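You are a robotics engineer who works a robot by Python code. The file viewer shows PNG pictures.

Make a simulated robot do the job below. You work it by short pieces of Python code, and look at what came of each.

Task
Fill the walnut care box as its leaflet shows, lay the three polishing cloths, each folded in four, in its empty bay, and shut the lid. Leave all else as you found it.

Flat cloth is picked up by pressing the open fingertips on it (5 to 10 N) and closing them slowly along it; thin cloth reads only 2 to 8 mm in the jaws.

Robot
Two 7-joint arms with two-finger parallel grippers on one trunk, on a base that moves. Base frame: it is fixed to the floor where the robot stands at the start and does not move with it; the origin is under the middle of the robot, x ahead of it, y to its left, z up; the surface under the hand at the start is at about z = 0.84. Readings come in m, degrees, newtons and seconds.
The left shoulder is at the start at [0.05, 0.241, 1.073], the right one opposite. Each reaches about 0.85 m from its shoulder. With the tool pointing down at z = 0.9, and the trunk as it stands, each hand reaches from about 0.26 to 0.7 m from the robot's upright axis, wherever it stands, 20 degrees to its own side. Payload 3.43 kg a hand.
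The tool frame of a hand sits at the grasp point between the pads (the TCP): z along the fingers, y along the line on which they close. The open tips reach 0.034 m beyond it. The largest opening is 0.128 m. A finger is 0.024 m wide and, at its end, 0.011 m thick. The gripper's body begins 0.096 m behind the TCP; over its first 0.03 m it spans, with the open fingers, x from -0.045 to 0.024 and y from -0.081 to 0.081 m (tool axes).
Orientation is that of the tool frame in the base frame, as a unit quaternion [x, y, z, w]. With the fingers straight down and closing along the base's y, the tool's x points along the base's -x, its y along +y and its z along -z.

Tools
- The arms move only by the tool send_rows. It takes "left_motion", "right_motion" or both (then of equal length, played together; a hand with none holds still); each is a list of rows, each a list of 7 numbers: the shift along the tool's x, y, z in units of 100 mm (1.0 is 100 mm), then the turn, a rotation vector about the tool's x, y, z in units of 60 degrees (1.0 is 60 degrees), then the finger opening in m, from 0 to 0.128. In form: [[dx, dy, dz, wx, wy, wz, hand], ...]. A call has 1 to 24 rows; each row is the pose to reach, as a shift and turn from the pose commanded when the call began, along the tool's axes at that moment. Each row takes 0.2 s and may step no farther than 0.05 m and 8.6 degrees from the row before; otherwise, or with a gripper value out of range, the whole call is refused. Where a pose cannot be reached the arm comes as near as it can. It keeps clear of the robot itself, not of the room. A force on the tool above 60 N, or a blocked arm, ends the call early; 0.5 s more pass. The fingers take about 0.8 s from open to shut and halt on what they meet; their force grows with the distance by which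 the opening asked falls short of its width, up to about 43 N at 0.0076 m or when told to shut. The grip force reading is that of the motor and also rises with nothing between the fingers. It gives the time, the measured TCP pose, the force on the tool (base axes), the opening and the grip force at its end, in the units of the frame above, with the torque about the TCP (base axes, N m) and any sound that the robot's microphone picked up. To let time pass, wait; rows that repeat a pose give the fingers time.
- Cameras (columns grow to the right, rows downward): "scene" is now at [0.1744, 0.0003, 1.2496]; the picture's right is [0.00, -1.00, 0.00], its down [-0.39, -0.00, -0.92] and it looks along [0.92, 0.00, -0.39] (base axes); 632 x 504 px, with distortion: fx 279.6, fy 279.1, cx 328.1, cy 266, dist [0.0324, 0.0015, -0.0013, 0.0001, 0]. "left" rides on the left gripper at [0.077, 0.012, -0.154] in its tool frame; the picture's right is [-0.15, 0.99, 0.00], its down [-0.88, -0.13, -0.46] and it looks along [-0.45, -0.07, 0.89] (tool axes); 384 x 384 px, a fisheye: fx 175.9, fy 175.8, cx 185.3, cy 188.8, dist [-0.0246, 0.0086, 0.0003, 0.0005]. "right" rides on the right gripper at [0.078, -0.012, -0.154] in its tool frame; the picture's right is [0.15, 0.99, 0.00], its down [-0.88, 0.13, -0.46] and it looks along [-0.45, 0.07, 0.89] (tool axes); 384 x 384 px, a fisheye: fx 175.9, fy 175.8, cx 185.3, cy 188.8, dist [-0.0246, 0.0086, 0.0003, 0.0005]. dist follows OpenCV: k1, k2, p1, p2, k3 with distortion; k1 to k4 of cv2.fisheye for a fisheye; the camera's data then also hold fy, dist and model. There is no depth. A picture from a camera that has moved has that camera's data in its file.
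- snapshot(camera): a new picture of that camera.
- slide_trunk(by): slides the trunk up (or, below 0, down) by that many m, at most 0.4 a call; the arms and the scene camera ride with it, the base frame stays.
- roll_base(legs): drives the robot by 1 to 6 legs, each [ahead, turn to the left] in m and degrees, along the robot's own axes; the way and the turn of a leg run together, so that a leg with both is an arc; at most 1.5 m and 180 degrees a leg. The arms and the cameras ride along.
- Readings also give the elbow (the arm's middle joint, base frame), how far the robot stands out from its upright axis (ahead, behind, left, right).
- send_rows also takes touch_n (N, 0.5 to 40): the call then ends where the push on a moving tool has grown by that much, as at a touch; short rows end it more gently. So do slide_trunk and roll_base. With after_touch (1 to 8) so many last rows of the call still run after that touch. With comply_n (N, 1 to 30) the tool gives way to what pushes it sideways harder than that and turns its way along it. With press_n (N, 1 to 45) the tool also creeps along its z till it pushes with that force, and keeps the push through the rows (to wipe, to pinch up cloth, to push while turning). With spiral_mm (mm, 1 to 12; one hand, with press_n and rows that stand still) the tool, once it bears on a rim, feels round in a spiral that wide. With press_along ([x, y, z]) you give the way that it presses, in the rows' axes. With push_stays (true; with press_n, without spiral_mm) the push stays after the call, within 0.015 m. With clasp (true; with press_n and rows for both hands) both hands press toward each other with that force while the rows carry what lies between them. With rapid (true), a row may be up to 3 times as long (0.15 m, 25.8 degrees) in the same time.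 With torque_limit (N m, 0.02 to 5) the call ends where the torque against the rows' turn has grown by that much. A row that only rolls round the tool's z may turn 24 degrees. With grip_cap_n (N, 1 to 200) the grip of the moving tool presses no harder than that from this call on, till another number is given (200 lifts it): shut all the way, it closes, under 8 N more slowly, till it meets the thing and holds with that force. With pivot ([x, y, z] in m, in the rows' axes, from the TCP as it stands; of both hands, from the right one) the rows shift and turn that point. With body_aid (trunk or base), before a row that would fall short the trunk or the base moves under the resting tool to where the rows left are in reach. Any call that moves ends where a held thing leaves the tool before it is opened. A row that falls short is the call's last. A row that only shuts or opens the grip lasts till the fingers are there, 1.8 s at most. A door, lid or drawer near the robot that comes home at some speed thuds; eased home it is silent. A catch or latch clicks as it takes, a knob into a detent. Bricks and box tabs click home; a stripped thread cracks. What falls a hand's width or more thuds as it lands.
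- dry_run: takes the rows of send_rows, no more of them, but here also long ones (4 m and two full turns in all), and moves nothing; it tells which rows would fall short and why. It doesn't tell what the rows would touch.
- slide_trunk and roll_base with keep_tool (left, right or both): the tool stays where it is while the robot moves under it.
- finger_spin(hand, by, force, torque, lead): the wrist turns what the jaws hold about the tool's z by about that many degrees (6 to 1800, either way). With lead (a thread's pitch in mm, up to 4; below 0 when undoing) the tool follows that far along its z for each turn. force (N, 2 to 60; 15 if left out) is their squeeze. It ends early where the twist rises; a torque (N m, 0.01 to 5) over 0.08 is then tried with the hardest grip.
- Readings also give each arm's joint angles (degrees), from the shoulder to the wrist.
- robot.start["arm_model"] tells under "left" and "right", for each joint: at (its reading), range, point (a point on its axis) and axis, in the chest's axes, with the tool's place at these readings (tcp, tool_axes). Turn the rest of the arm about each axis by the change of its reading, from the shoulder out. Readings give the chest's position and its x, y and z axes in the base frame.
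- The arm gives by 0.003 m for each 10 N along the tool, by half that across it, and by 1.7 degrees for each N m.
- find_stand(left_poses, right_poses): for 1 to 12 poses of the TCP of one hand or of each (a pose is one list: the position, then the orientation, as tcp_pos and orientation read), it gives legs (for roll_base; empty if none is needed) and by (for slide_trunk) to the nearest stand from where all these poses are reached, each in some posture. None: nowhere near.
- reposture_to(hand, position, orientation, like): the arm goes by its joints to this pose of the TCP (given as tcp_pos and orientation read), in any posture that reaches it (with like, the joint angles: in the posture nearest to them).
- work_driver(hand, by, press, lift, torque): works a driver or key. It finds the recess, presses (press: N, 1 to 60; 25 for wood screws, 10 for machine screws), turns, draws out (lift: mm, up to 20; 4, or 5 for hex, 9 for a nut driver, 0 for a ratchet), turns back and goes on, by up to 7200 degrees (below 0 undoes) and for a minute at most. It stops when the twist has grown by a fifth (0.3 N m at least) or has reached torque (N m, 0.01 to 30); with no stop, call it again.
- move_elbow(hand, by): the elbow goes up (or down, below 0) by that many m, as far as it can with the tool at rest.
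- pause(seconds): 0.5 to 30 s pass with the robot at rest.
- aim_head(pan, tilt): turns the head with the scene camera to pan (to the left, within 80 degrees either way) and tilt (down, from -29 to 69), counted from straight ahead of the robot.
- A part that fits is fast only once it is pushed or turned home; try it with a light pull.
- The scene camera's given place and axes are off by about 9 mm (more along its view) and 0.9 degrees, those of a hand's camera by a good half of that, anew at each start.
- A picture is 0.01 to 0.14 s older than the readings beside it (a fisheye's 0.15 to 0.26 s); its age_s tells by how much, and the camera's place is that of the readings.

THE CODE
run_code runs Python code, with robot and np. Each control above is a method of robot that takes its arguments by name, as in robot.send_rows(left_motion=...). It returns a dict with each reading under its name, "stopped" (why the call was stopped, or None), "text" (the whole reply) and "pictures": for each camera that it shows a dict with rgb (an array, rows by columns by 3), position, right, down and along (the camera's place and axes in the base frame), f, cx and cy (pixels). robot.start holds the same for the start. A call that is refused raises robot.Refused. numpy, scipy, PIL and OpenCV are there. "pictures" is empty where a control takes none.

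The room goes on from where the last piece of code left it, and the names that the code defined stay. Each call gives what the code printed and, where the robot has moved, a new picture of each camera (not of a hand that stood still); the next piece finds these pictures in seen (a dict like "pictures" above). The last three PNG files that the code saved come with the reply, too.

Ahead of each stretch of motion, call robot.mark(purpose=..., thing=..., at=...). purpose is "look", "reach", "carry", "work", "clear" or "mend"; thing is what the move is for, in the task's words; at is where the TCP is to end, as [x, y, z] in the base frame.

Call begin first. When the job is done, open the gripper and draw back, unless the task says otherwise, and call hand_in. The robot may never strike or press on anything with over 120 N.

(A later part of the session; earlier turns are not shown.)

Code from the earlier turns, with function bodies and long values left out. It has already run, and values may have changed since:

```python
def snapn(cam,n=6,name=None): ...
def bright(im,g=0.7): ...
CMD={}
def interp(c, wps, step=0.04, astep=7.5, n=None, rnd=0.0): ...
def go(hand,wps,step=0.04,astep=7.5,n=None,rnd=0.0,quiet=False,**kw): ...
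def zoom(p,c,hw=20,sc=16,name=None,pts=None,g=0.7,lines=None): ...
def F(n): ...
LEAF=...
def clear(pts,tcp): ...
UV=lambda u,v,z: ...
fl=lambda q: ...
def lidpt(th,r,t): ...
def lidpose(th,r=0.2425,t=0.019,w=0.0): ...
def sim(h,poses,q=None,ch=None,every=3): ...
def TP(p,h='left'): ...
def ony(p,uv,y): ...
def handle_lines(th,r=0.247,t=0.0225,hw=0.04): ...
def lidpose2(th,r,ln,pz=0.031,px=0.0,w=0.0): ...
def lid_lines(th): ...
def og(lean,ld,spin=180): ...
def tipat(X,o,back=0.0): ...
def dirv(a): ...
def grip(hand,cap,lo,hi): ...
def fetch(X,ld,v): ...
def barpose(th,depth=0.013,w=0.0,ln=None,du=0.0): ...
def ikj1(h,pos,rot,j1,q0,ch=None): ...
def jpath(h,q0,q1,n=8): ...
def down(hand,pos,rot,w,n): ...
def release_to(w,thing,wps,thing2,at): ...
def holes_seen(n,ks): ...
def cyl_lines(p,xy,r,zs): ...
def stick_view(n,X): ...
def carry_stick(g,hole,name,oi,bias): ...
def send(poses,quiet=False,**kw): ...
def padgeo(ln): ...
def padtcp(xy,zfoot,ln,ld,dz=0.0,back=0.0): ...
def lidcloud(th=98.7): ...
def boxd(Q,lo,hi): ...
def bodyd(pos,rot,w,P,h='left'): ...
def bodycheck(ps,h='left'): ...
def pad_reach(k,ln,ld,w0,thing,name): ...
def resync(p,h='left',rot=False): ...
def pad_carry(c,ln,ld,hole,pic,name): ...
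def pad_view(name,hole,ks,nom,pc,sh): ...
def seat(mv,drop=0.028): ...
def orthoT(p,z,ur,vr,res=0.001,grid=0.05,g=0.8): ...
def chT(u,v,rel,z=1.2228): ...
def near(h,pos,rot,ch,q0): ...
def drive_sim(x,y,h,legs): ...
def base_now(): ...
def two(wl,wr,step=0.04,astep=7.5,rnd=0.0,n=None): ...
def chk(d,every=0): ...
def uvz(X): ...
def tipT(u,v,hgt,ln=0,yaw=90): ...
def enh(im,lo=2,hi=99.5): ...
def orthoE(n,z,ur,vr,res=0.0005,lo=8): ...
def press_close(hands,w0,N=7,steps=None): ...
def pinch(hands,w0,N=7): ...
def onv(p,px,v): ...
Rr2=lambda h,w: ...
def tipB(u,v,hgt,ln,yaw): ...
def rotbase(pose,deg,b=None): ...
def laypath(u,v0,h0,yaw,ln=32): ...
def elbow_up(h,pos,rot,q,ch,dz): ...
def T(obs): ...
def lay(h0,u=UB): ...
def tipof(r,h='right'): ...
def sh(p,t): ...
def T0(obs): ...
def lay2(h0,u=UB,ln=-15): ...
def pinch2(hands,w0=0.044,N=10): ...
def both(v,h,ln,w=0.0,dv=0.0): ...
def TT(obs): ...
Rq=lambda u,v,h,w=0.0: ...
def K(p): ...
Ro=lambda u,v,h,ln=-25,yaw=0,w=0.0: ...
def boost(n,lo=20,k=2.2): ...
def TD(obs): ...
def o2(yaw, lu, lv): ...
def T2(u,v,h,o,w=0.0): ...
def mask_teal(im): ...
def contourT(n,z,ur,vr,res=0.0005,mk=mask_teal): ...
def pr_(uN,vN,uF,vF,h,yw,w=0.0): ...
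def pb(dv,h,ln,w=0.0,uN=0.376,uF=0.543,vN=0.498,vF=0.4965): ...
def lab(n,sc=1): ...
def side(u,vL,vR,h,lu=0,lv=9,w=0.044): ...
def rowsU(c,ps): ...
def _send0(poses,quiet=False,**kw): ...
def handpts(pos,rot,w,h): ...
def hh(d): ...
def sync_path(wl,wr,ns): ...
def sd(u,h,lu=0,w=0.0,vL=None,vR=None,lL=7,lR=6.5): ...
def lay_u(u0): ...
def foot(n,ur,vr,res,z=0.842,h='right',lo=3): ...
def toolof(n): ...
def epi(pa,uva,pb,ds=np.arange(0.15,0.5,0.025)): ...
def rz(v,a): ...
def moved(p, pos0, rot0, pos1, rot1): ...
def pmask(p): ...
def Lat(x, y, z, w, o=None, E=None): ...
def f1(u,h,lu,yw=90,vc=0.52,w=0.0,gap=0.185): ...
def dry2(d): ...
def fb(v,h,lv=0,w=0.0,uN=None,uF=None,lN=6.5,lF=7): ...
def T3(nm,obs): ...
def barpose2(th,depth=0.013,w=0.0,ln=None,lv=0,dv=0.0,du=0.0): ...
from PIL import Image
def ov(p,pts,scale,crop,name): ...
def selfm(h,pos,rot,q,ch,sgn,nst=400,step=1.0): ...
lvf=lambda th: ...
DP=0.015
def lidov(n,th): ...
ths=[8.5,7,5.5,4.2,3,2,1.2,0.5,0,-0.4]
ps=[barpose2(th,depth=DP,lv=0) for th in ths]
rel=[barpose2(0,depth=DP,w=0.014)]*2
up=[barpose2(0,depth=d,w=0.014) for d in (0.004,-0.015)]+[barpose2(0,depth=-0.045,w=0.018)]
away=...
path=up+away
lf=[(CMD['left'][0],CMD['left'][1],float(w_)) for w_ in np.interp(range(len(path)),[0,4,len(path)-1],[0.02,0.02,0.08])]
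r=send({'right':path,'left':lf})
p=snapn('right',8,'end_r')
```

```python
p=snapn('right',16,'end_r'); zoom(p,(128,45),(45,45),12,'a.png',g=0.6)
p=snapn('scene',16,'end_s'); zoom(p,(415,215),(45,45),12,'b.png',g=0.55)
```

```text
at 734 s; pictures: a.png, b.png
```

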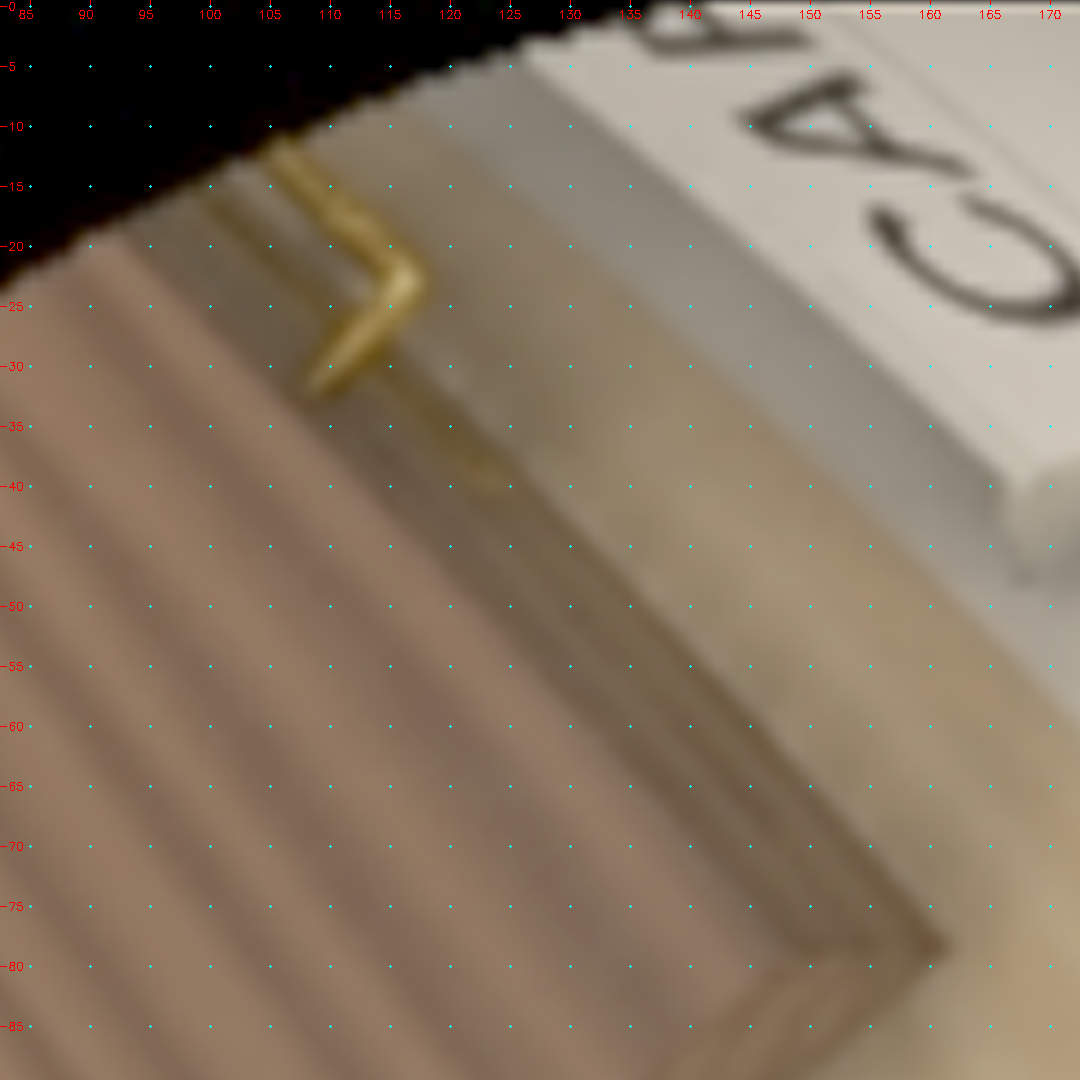

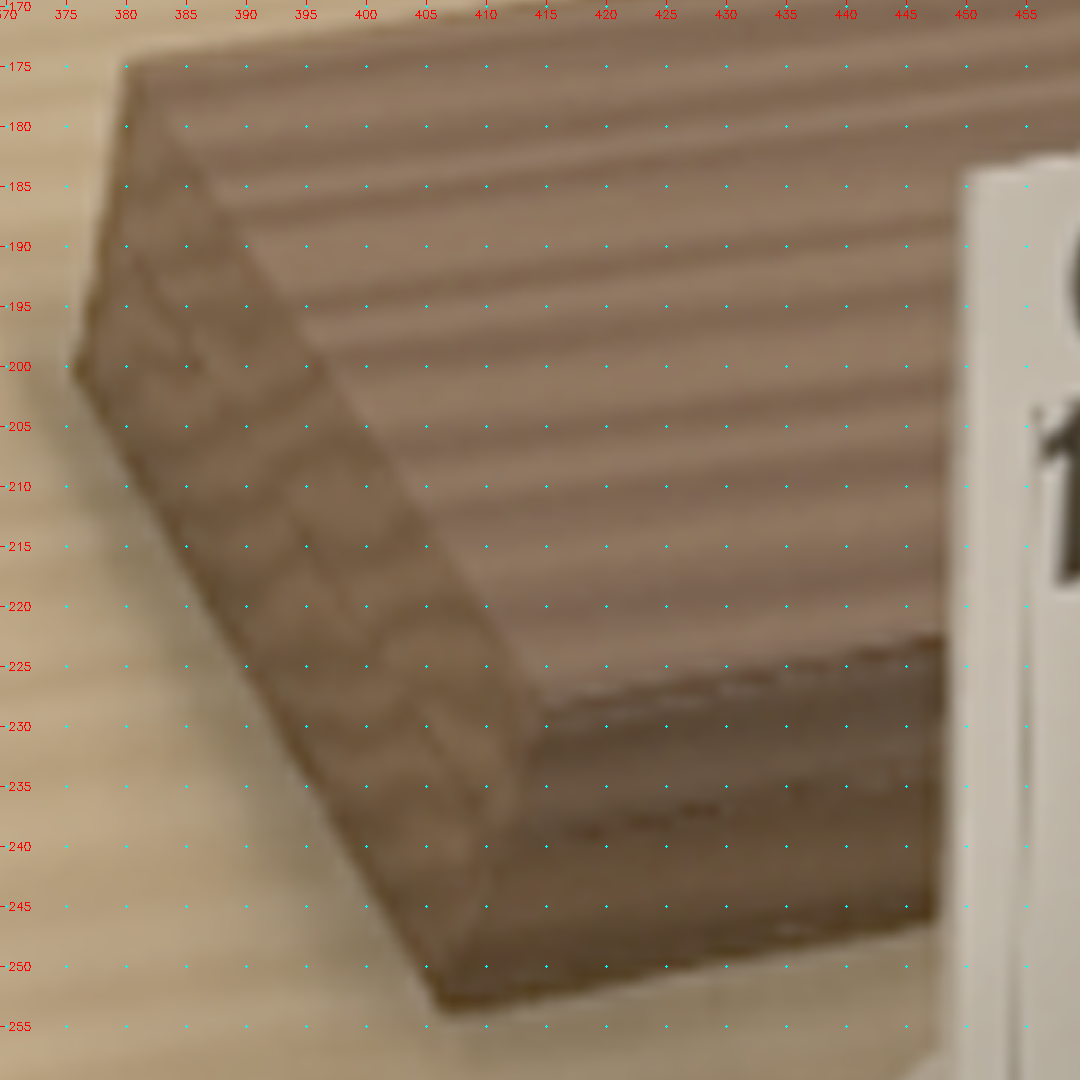

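Request:
hand_in()

```text
Handed in.
```

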